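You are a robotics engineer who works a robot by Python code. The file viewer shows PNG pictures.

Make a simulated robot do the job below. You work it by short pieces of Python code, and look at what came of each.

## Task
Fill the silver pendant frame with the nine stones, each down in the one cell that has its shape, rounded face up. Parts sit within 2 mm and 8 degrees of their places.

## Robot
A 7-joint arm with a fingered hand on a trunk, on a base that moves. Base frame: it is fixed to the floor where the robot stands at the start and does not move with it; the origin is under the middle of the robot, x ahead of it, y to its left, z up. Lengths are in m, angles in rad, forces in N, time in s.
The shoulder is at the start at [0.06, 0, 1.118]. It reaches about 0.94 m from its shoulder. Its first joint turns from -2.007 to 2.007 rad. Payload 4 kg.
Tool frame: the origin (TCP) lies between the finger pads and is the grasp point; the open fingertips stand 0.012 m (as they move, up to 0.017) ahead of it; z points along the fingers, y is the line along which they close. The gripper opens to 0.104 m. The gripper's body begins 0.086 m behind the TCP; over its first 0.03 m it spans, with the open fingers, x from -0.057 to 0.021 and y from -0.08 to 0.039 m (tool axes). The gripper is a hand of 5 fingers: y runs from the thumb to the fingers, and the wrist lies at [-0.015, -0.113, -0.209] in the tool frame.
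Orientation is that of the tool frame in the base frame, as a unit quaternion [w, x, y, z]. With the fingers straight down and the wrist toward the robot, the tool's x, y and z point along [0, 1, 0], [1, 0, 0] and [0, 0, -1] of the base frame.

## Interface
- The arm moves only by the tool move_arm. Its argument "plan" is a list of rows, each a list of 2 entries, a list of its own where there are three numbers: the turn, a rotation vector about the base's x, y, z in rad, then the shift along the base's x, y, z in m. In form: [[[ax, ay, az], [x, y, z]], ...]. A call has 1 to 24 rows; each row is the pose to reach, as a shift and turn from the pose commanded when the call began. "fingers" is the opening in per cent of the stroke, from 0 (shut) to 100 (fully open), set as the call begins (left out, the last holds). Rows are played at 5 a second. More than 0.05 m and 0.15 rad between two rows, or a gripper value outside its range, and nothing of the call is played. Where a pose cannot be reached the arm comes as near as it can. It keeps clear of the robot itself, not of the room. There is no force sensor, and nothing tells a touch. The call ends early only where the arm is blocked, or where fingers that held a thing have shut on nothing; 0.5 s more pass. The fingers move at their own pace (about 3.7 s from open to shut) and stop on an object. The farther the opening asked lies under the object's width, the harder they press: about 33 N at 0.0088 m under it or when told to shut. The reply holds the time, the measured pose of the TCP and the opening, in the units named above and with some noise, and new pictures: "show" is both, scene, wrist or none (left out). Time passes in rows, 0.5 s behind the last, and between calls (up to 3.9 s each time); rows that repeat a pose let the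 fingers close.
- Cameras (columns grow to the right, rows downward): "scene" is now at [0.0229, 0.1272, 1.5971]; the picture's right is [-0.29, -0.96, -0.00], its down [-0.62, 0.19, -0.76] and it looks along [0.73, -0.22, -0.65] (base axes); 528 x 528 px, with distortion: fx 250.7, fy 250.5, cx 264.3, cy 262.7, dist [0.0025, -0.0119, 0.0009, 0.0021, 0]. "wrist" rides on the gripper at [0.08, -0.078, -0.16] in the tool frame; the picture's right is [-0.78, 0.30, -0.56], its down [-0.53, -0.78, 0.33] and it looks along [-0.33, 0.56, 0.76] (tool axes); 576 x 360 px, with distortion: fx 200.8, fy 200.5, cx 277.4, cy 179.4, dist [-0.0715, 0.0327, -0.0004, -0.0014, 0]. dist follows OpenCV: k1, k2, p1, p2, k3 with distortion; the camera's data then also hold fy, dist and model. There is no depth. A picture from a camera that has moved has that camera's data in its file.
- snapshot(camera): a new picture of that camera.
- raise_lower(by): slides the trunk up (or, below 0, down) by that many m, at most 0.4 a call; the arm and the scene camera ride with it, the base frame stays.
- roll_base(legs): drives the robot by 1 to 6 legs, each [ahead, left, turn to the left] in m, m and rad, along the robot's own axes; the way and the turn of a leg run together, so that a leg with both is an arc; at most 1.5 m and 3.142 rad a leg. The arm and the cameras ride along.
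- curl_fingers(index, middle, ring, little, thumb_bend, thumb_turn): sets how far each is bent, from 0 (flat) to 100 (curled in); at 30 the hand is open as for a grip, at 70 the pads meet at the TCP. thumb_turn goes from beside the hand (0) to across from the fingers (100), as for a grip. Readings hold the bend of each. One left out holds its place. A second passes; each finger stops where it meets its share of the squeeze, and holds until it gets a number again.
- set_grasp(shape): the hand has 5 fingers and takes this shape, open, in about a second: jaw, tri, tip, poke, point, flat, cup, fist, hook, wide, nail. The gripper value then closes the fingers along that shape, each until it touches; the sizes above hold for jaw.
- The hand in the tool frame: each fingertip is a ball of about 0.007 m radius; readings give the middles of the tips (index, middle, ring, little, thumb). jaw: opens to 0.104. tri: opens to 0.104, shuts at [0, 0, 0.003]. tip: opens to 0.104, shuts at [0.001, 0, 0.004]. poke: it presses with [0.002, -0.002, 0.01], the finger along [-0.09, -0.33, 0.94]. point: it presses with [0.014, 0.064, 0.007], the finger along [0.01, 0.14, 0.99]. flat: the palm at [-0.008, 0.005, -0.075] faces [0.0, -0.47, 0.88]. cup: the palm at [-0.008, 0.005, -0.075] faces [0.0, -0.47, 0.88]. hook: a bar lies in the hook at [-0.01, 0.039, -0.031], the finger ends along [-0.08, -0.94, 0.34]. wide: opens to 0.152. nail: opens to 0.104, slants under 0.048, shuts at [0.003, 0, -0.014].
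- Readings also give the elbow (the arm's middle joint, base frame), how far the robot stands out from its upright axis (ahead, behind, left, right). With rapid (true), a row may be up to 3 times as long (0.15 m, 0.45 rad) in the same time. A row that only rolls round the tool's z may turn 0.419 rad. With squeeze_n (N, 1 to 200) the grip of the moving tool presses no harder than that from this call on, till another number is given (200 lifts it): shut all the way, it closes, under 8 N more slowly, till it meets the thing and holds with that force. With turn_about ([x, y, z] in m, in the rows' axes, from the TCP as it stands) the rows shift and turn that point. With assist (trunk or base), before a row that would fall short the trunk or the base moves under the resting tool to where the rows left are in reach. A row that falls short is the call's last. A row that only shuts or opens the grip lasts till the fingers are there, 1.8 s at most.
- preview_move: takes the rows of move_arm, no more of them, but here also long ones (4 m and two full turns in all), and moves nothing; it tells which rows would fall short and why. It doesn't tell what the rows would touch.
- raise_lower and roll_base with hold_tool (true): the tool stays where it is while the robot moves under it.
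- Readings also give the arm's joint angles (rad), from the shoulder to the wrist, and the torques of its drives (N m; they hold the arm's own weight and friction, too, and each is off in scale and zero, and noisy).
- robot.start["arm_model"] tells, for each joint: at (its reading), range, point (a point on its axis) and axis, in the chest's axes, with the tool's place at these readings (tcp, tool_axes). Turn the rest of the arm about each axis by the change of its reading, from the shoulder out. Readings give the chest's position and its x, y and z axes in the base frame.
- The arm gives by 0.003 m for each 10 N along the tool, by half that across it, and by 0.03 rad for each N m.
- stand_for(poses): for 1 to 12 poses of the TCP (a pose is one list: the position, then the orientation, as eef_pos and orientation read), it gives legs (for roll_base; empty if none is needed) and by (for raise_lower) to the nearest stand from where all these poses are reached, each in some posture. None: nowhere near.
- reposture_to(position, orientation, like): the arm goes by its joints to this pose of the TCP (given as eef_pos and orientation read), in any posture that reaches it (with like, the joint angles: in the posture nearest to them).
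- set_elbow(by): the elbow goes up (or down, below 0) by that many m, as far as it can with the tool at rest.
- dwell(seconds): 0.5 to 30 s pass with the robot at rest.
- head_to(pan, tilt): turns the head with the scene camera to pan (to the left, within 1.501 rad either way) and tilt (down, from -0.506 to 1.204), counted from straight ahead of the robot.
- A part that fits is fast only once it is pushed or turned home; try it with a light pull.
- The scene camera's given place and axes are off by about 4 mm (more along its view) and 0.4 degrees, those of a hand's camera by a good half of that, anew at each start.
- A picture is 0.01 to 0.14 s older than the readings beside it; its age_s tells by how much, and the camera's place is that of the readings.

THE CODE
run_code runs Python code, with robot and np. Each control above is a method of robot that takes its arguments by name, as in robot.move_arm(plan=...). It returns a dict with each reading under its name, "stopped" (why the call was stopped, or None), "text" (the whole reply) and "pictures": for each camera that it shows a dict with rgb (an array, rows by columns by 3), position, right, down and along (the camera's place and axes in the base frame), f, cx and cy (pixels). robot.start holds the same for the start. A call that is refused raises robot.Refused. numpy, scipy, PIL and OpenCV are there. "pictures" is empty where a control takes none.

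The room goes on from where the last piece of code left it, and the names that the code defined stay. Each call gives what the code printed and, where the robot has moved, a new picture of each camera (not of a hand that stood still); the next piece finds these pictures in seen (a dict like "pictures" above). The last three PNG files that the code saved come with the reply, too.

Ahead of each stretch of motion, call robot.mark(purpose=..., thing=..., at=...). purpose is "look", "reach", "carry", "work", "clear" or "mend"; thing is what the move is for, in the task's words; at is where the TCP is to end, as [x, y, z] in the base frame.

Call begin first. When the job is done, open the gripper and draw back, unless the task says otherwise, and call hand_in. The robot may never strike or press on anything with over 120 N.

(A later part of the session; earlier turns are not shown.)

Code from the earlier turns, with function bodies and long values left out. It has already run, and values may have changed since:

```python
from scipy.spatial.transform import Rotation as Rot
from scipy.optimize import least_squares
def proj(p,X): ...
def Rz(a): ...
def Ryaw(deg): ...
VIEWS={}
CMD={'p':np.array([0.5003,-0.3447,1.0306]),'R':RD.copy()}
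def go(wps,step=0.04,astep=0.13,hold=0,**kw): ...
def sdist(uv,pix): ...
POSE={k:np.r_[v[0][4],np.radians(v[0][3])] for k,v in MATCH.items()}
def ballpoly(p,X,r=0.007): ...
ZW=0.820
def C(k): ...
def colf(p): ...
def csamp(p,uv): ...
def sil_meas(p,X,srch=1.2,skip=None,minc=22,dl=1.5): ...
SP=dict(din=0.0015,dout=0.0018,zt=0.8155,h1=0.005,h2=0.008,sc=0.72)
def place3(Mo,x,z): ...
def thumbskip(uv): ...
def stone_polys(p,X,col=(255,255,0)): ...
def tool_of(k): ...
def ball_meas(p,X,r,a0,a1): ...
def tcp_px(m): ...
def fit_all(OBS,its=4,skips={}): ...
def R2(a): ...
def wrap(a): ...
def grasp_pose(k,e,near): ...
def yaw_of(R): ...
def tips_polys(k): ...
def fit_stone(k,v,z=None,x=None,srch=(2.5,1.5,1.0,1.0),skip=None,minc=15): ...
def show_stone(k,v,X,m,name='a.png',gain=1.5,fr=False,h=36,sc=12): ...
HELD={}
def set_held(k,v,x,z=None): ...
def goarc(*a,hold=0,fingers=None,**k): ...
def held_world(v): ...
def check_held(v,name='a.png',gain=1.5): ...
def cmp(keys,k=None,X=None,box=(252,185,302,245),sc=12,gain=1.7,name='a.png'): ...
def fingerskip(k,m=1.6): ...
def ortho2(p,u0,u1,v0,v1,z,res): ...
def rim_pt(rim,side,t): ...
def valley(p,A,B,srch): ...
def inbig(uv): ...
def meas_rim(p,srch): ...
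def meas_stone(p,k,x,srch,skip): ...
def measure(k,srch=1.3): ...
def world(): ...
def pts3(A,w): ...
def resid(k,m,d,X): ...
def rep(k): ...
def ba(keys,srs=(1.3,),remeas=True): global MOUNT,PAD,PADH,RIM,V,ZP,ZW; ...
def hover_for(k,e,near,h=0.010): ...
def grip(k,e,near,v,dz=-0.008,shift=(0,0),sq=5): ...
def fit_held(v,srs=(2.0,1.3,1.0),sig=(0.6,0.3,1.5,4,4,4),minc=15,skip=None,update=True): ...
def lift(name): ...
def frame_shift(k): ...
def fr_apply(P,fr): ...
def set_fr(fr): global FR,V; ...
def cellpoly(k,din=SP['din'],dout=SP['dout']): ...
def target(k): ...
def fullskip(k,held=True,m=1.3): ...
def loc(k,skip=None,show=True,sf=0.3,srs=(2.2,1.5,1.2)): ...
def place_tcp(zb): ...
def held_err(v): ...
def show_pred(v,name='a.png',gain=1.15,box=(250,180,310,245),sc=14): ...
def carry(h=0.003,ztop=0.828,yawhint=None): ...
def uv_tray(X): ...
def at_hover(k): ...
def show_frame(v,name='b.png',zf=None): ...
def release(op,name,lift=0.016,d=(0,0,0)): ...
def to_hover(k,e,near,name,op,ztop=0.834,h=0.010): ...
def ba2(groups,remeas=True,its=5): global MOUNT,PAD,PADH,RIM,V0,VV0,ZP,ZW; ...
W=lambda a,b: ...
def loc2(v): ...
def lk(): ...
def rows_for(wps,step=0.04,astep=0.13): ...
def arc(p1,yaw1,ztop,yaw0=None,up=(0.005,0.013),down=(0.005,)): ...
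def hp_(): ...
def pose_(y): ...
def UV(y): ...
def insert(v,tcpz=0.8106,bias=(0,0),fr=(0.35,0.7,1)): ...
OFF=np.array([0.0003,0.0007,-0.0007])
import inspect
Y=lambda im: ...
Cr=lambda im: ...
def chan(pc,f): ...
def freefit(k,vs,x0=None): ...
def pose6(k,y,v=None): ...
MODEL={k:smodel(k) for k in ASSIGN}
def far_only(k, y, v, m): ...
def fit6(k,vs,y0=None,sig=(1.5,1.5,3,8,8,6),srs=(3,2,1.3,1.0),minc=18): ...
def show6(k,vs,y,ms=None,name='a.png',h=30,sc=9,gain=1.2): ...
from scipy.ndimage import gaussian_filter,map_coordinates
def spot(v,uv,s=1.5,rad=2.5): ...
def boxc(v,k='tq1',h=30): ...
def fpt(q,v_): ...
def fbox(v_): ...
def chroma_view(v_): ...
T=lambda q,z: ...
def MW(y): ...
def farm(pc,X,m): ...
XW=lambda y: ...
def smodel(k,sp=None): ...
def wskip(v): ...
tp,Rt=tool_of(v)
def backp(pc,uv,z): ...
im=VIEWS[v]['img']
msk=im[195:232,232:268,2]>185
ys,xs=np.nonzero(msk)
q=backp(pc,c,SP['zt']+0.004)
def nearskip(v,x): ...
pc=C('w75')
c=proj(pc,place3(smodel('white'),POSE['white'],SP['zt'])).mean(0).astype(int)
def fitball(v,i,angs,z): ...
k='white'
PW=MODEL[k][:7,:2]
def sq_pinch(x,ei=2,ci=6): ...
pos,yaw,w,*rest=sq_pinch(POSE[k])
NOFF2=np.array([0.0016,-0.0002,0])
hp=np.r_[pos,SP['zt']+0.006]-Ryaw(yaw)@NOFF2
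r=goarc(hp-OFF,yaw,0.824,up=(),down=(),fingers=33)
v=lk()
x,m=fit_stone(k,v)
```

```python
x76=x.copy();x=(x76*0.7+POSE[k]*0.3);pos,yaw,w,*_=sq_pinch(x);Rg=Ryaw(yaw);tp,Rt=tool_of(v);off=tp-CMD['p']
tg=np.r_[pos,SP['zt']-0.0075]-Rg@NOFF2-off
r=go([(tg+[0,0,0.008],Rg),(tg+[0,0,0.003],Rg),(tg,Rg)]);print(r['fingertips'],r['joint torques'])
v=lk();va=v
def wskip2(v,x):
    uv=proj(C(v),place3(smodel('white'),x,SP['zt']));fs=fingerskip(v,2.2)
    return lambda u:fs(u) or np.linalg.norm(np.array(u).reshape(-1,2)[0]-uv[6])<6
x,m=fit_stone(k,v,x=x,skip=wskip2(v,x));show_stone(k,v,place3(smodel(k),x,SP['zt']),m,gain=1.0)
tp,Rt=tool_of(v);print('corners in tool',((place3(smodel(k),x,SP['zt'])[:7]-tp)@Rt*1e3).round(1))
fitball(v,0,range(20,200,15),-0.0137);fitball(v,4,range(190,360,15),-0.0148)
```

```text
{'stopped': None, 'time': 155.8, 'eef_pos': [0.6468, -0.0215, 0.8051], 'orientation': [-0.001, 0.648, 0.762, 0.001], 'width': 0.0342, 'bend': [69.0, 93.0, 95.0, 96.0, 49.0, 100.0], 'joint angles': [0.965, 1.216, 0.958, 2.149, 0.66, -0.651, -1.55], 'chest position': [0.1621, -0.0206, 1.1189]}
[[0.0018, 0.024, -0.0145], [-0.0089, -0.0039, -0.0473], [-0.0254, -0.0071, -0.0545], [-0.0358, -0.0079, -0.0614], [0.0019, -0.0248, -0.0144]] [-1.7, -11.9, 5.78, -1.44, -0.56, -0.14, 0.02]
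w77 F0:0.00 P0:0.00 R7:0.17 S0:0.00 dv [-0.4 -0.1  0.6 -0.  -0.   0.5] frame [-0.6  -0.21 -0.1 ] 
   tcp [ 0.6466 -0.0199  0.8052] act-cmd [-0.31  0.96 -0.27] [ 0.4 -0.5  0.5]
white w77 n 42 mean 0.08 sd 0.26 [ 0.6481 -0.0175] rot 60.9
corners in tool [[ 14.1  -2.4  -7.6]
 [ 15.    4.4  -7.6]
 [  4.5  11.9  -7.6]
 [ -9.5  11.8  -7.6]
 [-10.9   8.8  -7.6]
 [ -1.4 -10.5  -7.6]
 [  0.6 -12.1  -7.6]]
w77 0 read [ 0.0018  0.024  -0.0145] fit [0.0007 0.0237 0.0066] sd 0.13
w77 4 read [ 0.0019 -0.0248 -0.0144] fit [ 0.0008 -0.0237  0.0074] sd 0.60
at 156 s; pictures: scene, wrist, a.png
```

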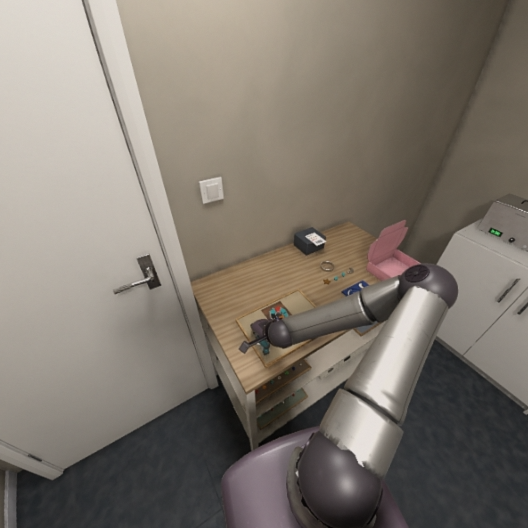

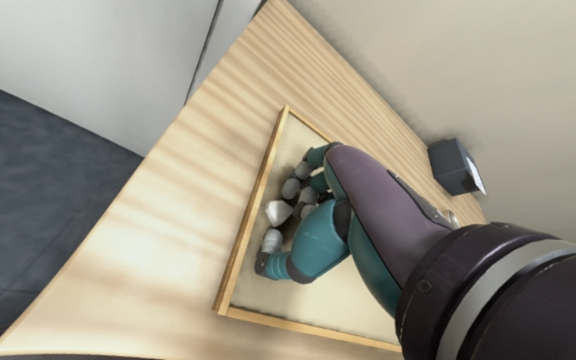

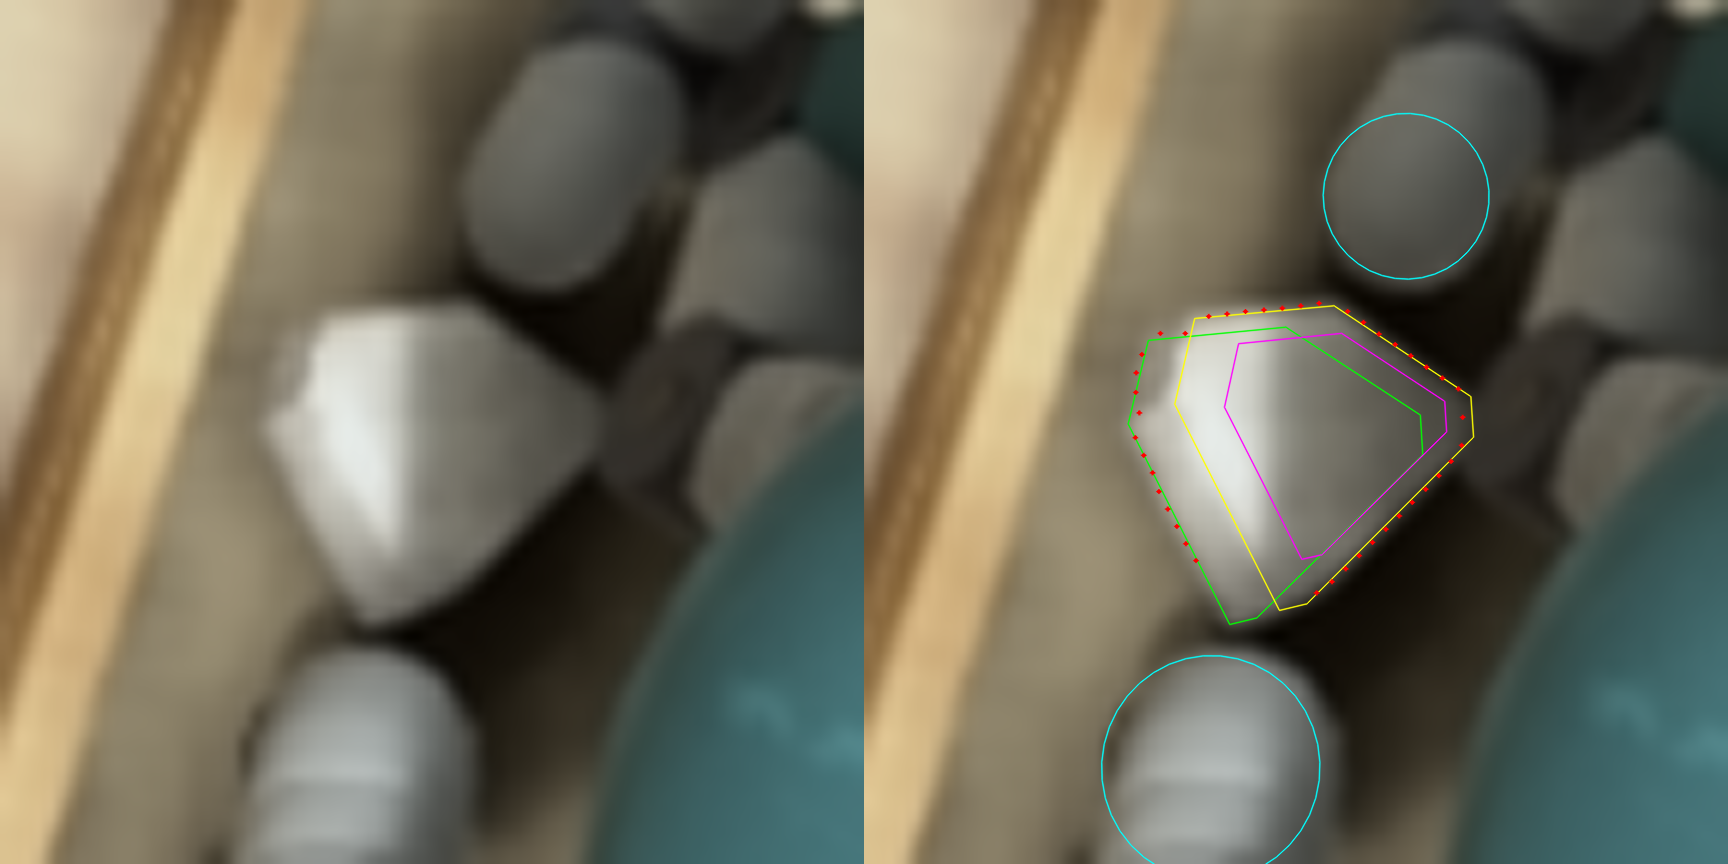

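```python
r=go([(CMD['p']+Rg@[-0.0005,0,0],Rg)],fingers=0,squeeze_n=5);print(r['fingertips'],r['joint torques'])
v=lk();x,m=fit_stone(k,v,x=x,skip=wskip2(v,x));set_held(k,v,x);show_stone(k,v,place3(smodel(k),x,SP['zt']),m,gain=1.0)
tp,Rt=tool_of(v);print('corners in tool',((place3(smodel(k),x,SP['zt'])[:7]-tp)@Rt*1e3).round(1))
```

```text
{'stopped': None, 'time': 157.2, 'eef_pos': [0.6481, -0.0227, 0.806], 'orientation': [-0.001, 0.648, 0.762, 0.001], 'width': 0.0187, 'bend': [72.0, 97.0, 98.0, 99.0, 50.0, 100.0], 'joint angles': [0.967, 1.213, 0.958, 2.147, 0.663, -0.646, -1.553], 'chest position': [0.162, -0.0206, 1.1189]}
[[0.0032, 0.0156, -0.0129], [-0.0091, -0.0044, -0.0527], [-0.024, -0.007, -0.0605], [-0.0361, -0.0079, -0.0664], [0.0021, -0.0181, -0.0151]] [-1.52, -12.59, 5.86, -1.08, -0.38, 0.01, -0.04]
w78 F0:0.00 P0:0.00 R9:0.28 S0:0.00 dv [-0.3 -0.1 -0.5  0.   0.2  1.5] frame [-0.6  -0.21 -0.1 ] 
   tcp [ 0.6471 -0.0209  0.8058] act-cmd [0.16 0.54 0.28] [-1.3 -1.1 -1. ]
white w78 n 28 mean -0.02 sd 0.48 [ 0.6478 -0.0173] rot 61.3
held at [ 3.38    1.2001 -7.0487]
corners in tool [[ 15.2  -3.2  -7.1]
 [ 16.2   3.7  -7.1]
 [  5.8  11.3  -7. ]
 [ -8.3  11.3  -7. ]
 [ -9.6   8.3  -7. ]
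 [ -0.3 -11.2  -7.1]
 [  1.7 -12.7  -7.1]]
at 157 s; pictures: scene, wrist, a.png
```

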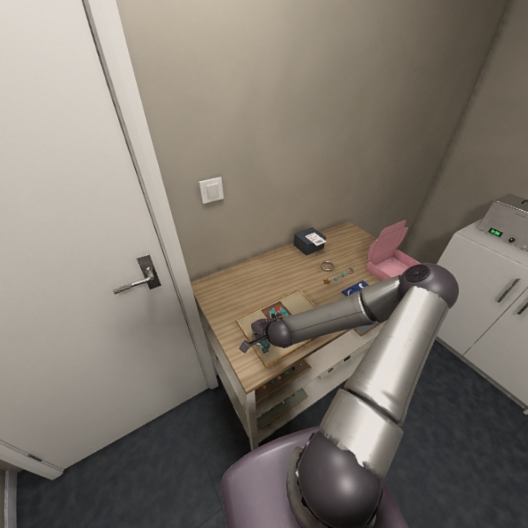

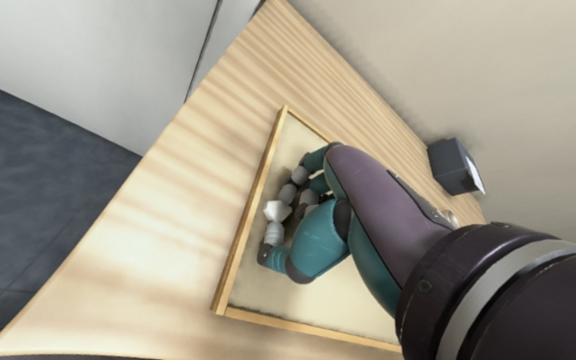

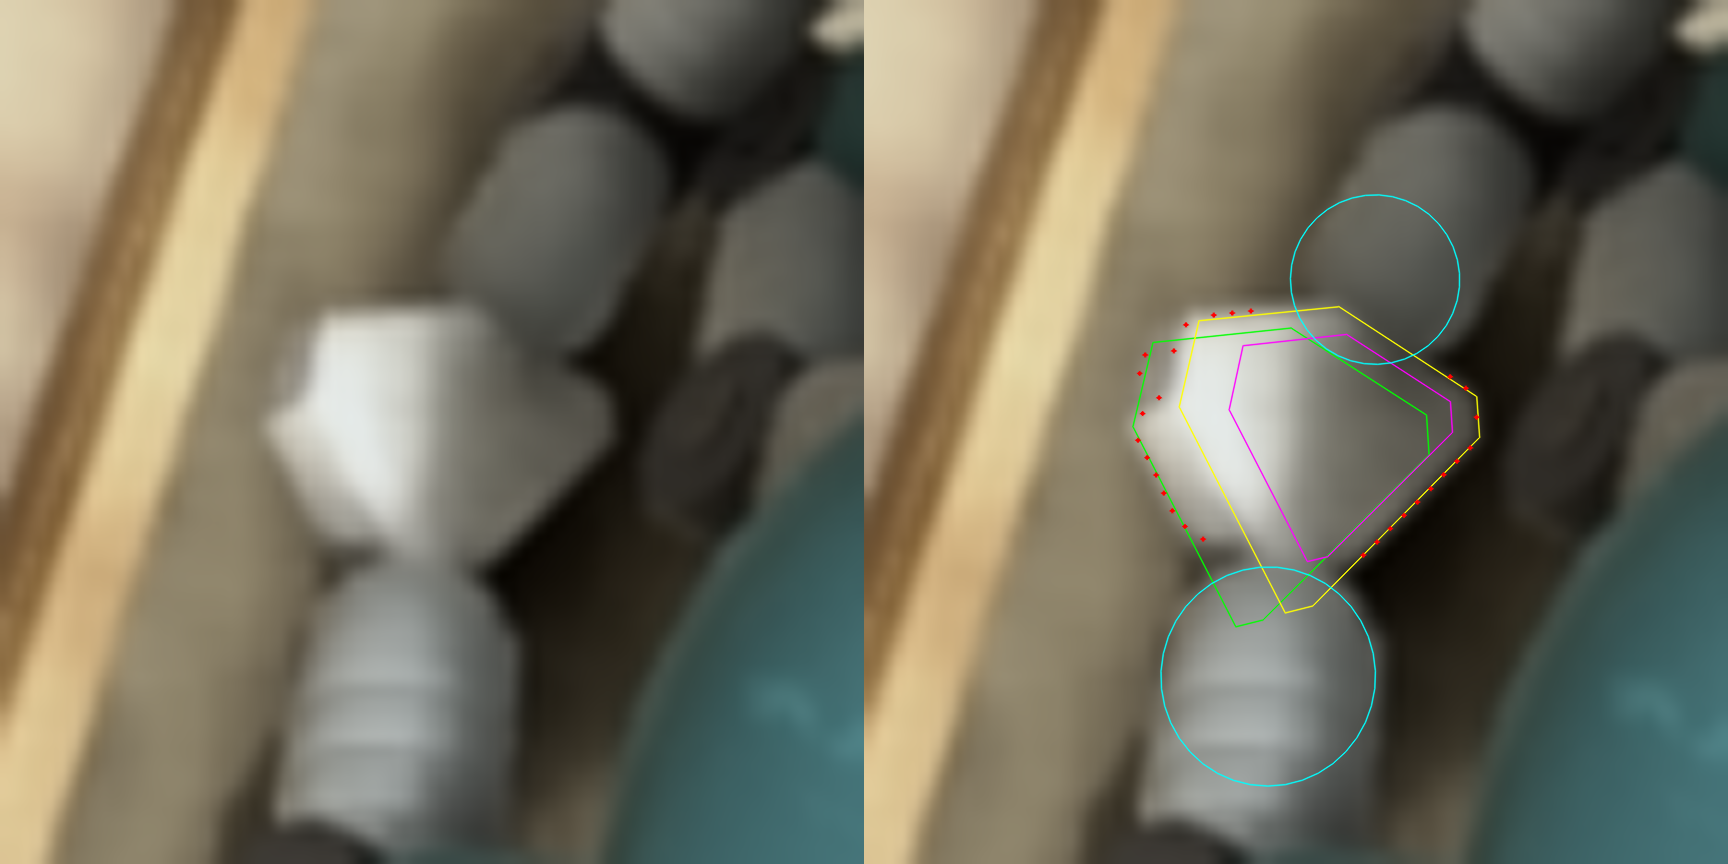

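```python
pt,Rp=place_tcp(ZW+0.003);robot.mark(purpose='carry',thing='white stone',at=pt.tolist());print(yaw_of(Rp))
r=go([(CMD['p']+[0,0,0.004],CMD['R']),(CMD['p']+[0,0,0.019],CMD['R'],0.008)]);print(r['fingertips'],r['joint torques'])
v=lk();cmp([HELD['v'],v],name='b.png',gain=1.1,sc=12)
```

```text
-52.08207166017709
{'stopped': None, 'time': 158.3, 'eef_pos': [0.6472, -0.0227, 0.8232], 'orientation': [-0.001, 0.648, 0.762, 0.001], 'width': 0.0182, 'bend': [72.0, 99.0, 100.0, 100.0, 50.0, 100.0], 'joint angles': [0.972, 1.152, 0.981, 2.162, 0.724, -0.623, -1.566], 'chest position': [0.1609, -0.0214, 1.1188]}
[[0.0032, 0.0156, -0.0129], [-0.0094, -0.0036, -0.057], [-0.0248, -0.0055, -0.0633], [-0.0359, -0.0064, -0.0691], [0.0021, -0.0181, -0.0151]] [-1.7, -12.99, 5.58, -1.39, -0.39, 0.02, 0.02]
w79 F0:0.00 P0:0.00 R10:0.14 S0:0.00 dv [-0.7 -0.1 -0.4  0.   0.2  1. ] frame [-0.6  -0.21 -0.1 ] 
   tcp [ 0.6479 -0.0215  0.8239] act-cmd [ 0.89 -0.14 -0.58] [-1.4 -1.5  0. ]
at 158 s; pictures: scene, wrist, b.png
```

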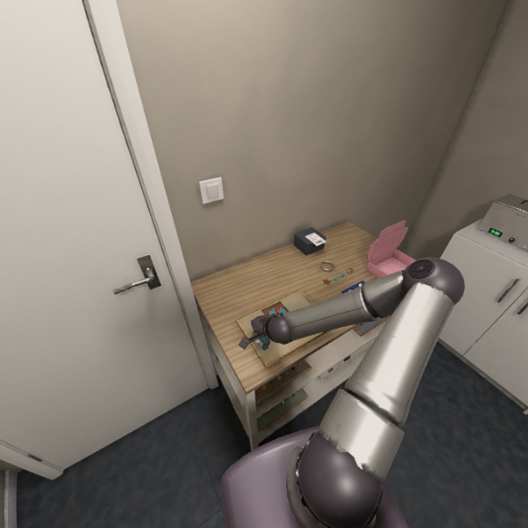

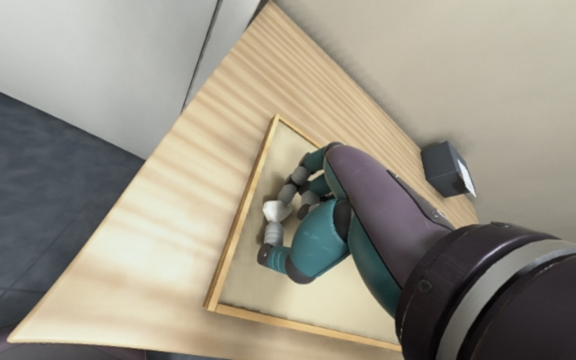

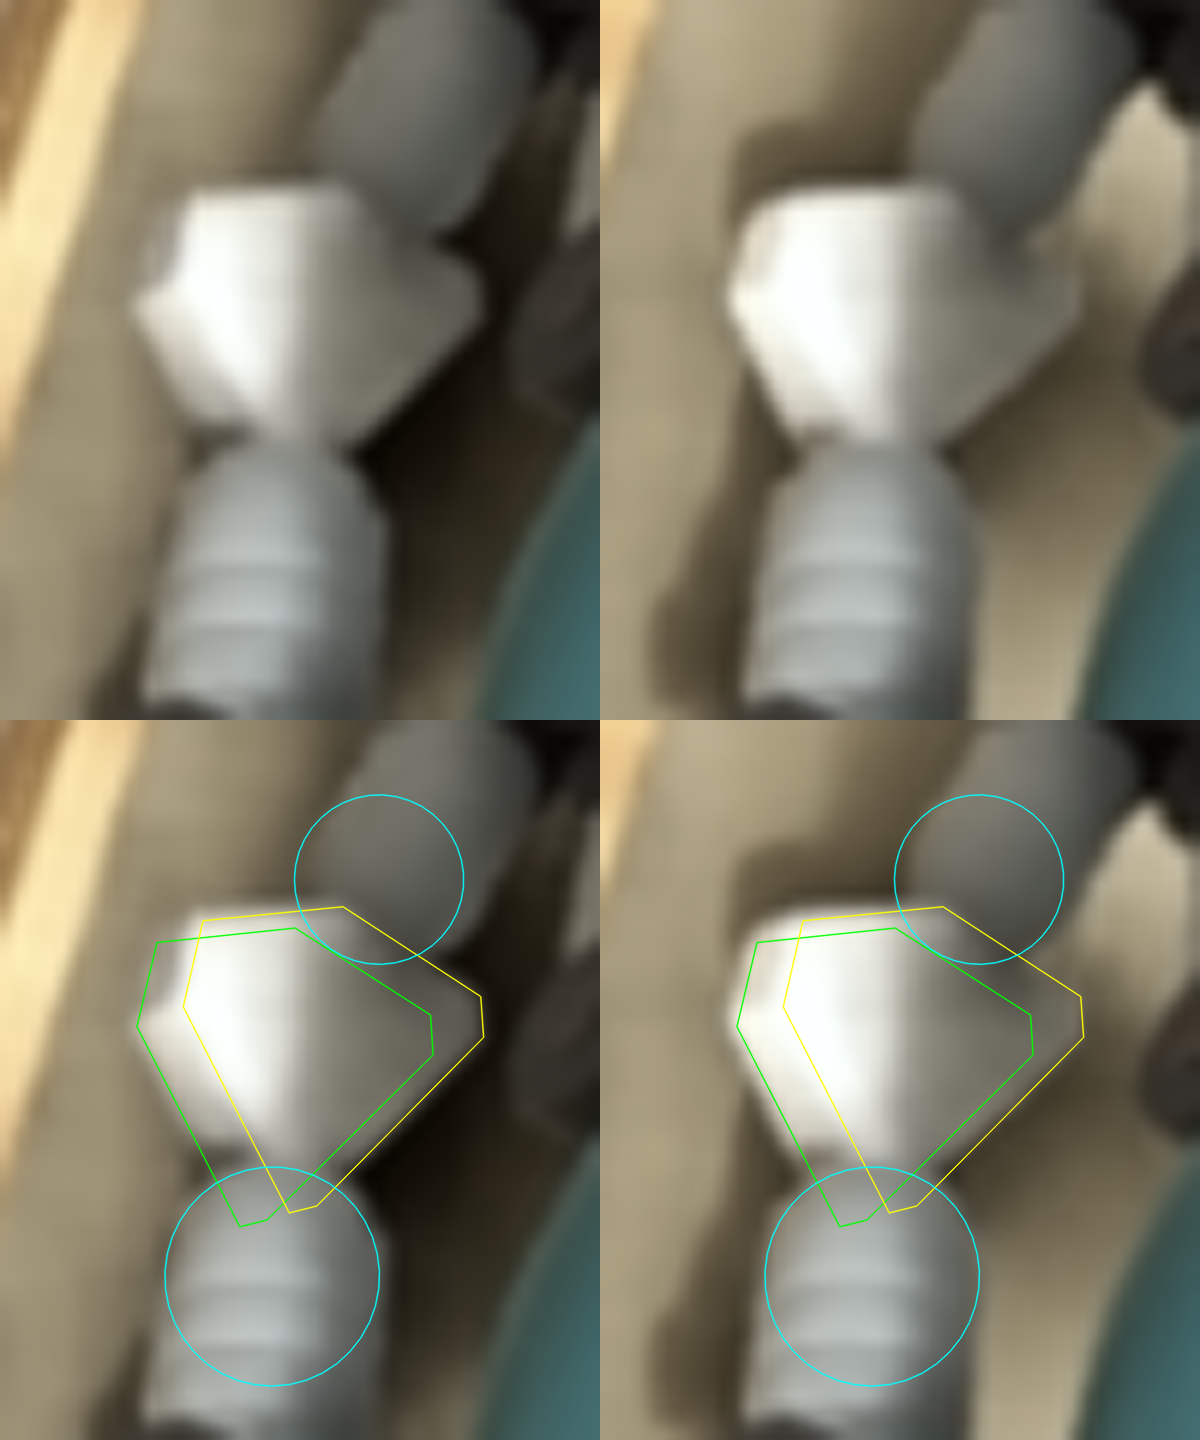

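```python
def wskip3(v):
    p_,R_=held_world(v);uv=proj(C(v),smodel('white')@R_.T+p_);fs=fingerskip(v,2.4)
    return lambda u:fs(u) or np.linalg.norm(np.array(u).reshape(-1,2)[0]-uv[6])<8.5
HELD['p']=HELD['p']+[0,0,0.0003]
y=fit_held(v,sig=(0.25,0.25,0.5,2,2,2),skip=wskip3(v));HW79=(HELD['p'].copy(),HELD['R'].copy())
OFF[:]=[-0.0003,0.0006,-0.0006]
v=carry(h=0.008,ztop=0.834)
```

```text
in-grip change [ 0.49 -0.07  0.22 -1.15 -1.07  3.24] n 25 mean 0.08 sd 0.10
{'stopped': None, 'time': 160.7, 'eef_pos': [0.734, -0.1255, 0.8215], 'orientation': [-0.003, 0.936, 0.352, -0.002], 'width': 0.018, 'bend': [73.0, 99.0, 100.0, 100.0, 50.0, 100.0], 'joint angles': [0.805, 1.244, 1.002, 1.791, 1.108, -1.148, -1.119], 'chest position': [0.1613, -0.0214, 1.1183]}
[[0.0031, 0.0158, -0.0139], [-0.0094, -0.0036, -0.057], [-0.0248, -0.0055, -0.0633], [-0.0359, -0.0064, -0.0691], [0.0021, -0.0181, -0.0151]] [-2.02, -14.91, 6.04, -2.67, -0.74, -0.44, 0.0]
w80 F10:0.04 P14:0.09 R18:0.07 S0:0.00 dv [ 1.3  0.3 -1.4  0.1 -0.3  0.7] frame [-0.31 -0.17 -0.3 ] 
   tcp [ 0.7356 -0.1237  0.8204] act-cmd [ 0.9   0.56 -0.03] [4.9 6.2 1.3]
pred err mm [ 0.95 -0.1   8.55] deg 0.3
at 161 s; pictures: scene, wrist, a.png, b.png
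```

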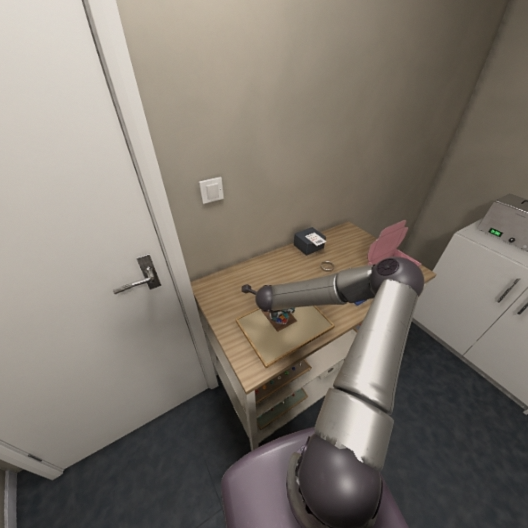

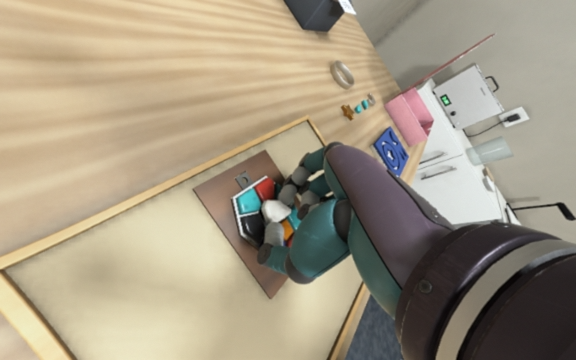

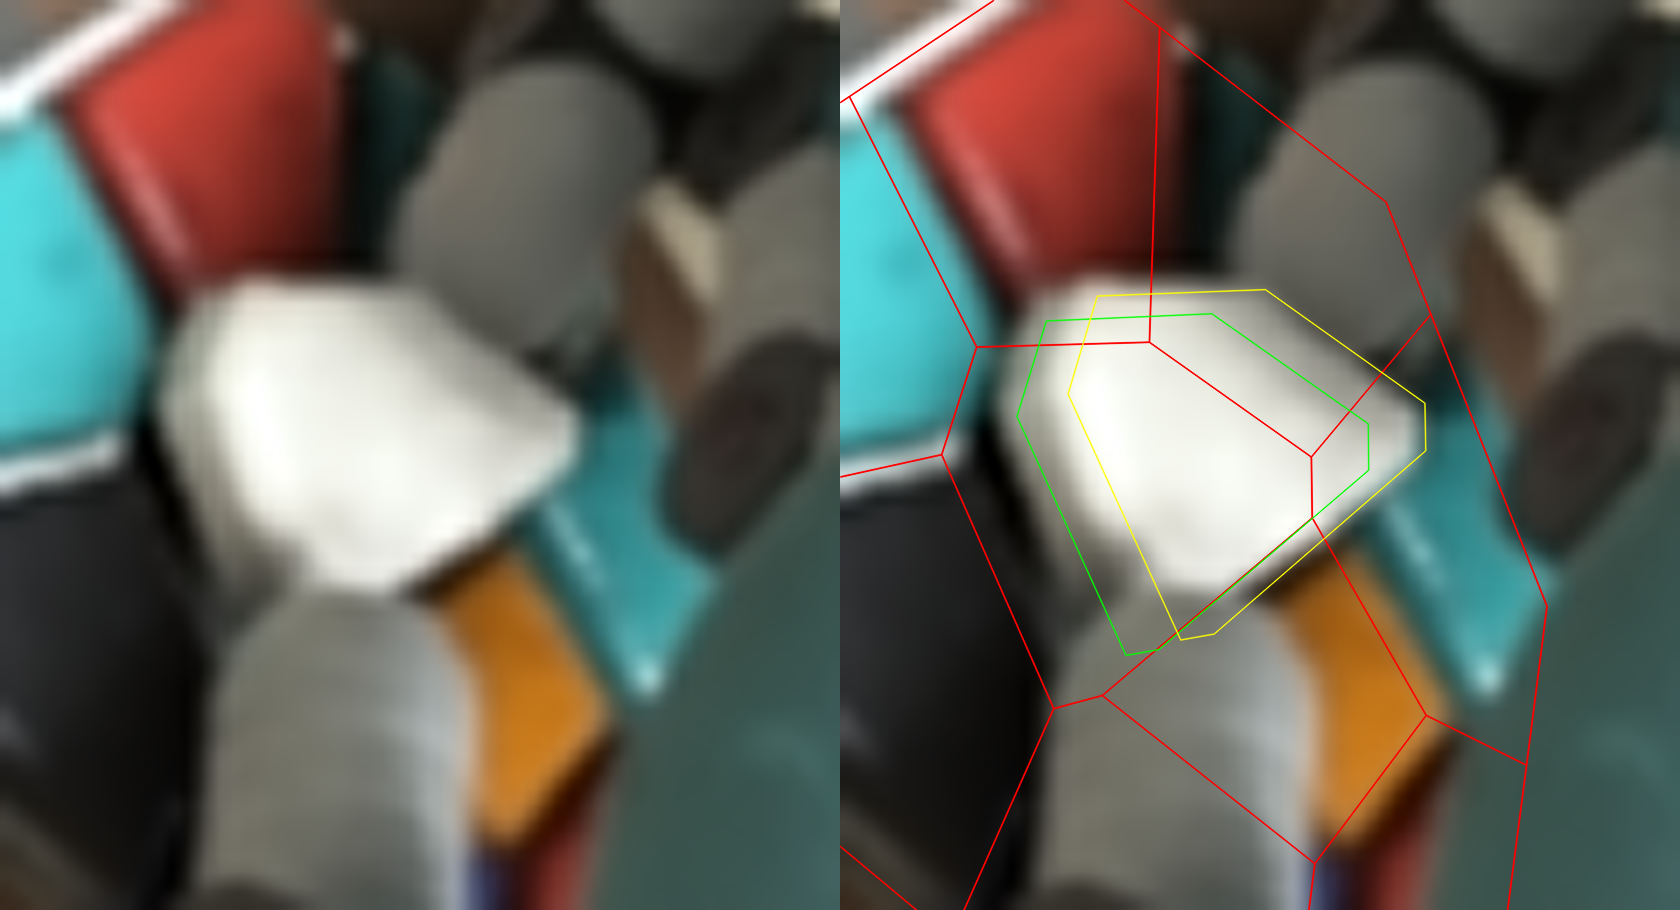

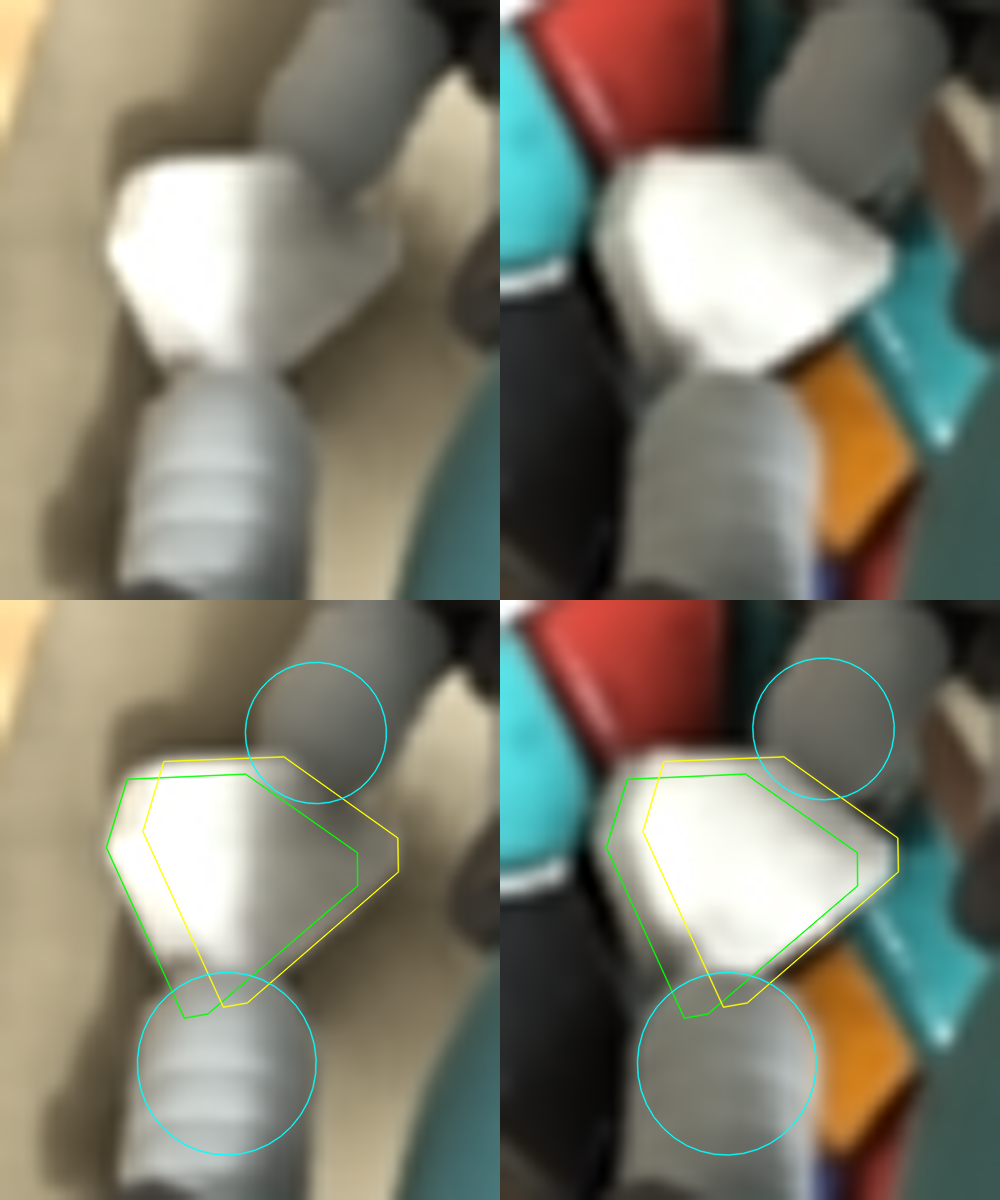

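```python
Hs=(HELD['p'].copy(),HELD['R'].copy())
def wskip4(v):
    p_,R_=held_world(v);uv=proj(C(v),smodel('white')@R_.T+p_);fs=fingerskip(v,0.5)
    return lambda u:np.linalg.norm(np.array(u).reshape(-1,2)[0]-uv[6])<8.5 or (fs(u) and np.array(u).reshape(-1,2)[0][1]>212)
for sg_ in ((1,0.3,0.3,1,1,5),(1,.5,1,4,6,5),(1,0.3,0.5,2,3,5)):
    y=fit_held(v,srs=(2.2,1.5,1.0,1.0),sig=sg_,skip=wskip4(v),update=False)
print(HELD['R'],HELD['p'])
```

```text
in-grip change [ 1.54 -0.83 -0.25 -1.22 -1.89  4.22] n 39 mean 0.18 sd 0.18
in-grip change [ 1.99 -1.33 -1.11 -2.11 -3.17  4.42] n 40 mean 0.08 sd 0.19
in-grip change [ 1.63 -0.92 -0.37 -2.   -3.31  4.51] n 39 mean 0.14 sd 0.19
[[ 0.7518  0.6592  0.0177]
 [ 0.6594 -0.7515 -0.0187]
 [ 0.001   0.0258 -0.9997]] [ 0.0038  0.0012 -0.0065]
at 161 s; pictures: a.png
```

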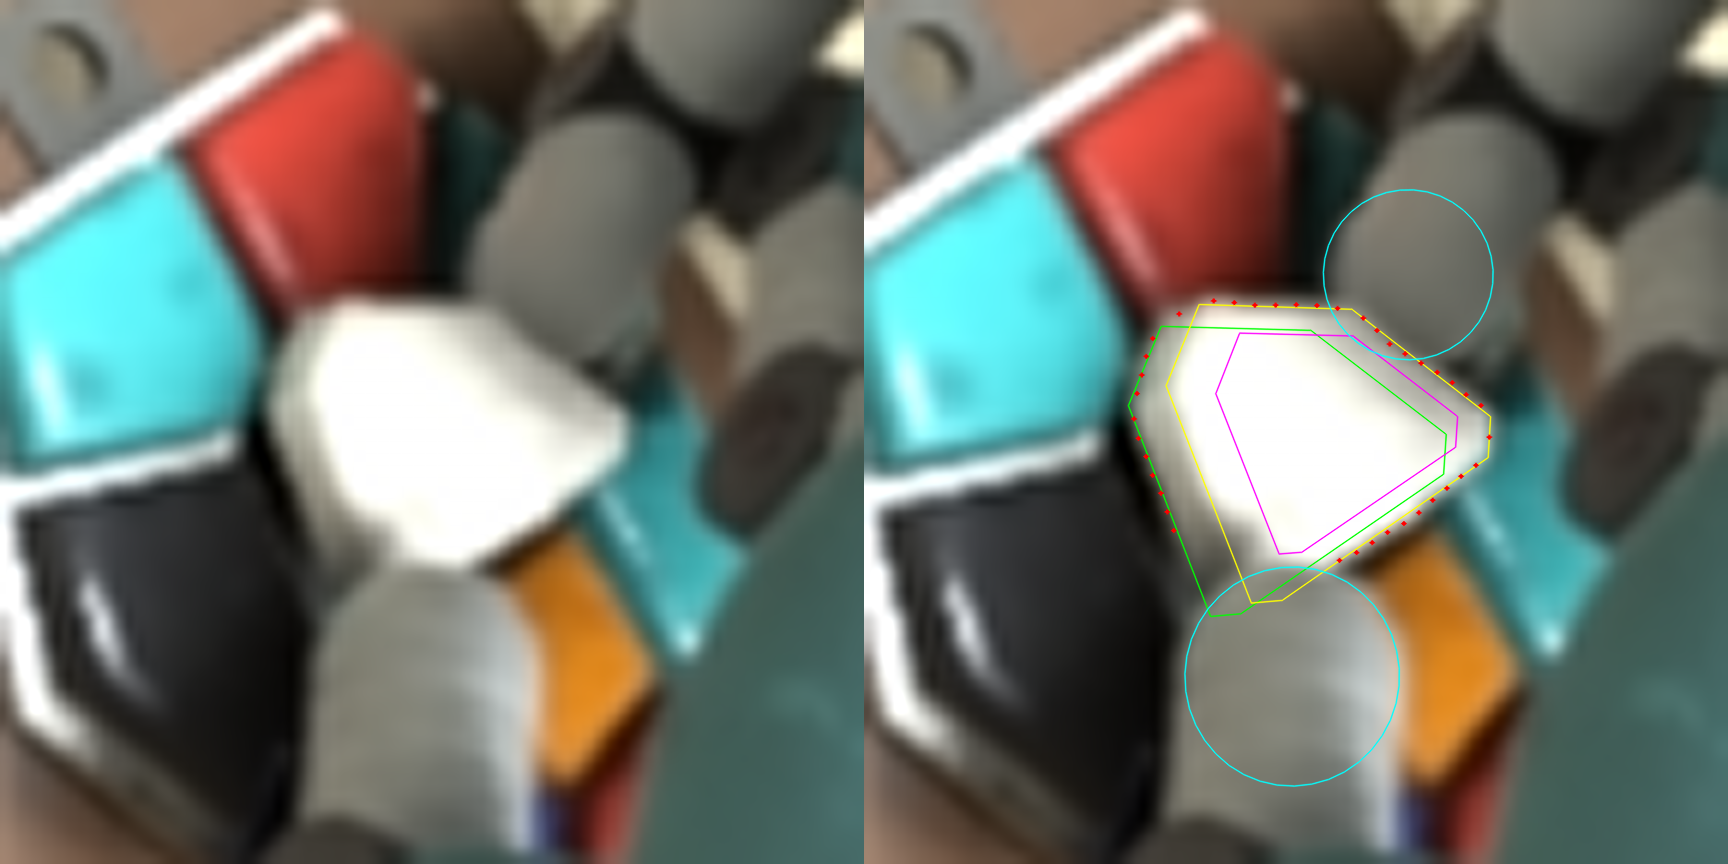

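```python
def bump(y):
    y=np.array(y,float);cen=np.array([0,0,0.004]);R=Rot.from_rotvec(np.radians(y[3:])).as_matrix()@HELD['R'];HELD['p'],HELD['R']=HELD['p']+y[:3]*1e-3+HELD['R']@cen-R@cen,R
bump([1.55,-0.7,0.1,-0.8,-1.5,4.7])
e,a=held_err(v);tp,Rt=tool_of(v);Rn=Rz(-a)@CMD['R'];d=np.r_[-e[:2],0]-(Rn-CMD['R'])@HELD['p'];dz=0.8168-tp[2];P=CMD['p']+d;print(e,np.degrees(a),d,dz)
v0=v
r=go([(P+[0,0,dz*f],Rn) for f in (0.4,1)],squeeze_n=2.5);print(r['fingertips'],r['joint torques'])
v=lk();y=fit_held(v,srs=(2.2,1.5,1.0,1.0),sig=(1,0.4,0.1,1,1,4),skip=wskip4(v));show_pred(v,name='c.png',gain=1.0);cmp([v0,v],name='b.png',gain=1.0,sc=10)
```

```text
[0.0016 0.0013 0.0085] -4.412233870252473 [-0.0014 -0.0017  0.    ] -0.0036337668489927477
{'stopped': None, 'time': 161.6, 'eef_pos': [0.7347, -0.1259, 0.8175], 'orientation': [-0.001, 0.922, 0.387, -0.001], 'width': 0.0168, 'bend': [73.0, 97.0, 99.0, 100.0, 50.0, 100.0], 'joint angles': [0.826, 1.241, 0.988, 1.81, 1.065, -1.093, -1.154], 'chest position': [0.1612, -0.0214, 1.1184]}
[[0.0029, 0.0156, -0.0129], [-0.0089, -0.0036, -0.0535], [-0.0252, -0.0064, -0.0619], [-0.0372, -0.0074, -0.0668], [0.0024, -0.0178, -0.0141]] [-1.36, -14.07, 5.34, -2.54, -0.65, -0.32, 0.02]
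w81 F11:0.03 P14:0.09 R18:0.08 S0:0.00 dv [ 0.6  0.2 -0.8  0.2 -0.4  1.3] frame [-0.32 -0.11 -0.27] 
   tcp [ 0.7346 -0.1254  0.8166] act-cmd [ 1.24  0.54 -0.19] [ 1.3  1.7 -1.2]
in-grip change [ 0.04 -0.39 -0.01 -0.43 -0.68 -1.45] n 38 mean 0.07 sd 0.14
pred err mm [0.08 0.17 4.69] deg 1.3
at 162 s; pictures: scene, wrist, a.png, c.png, b.png
```

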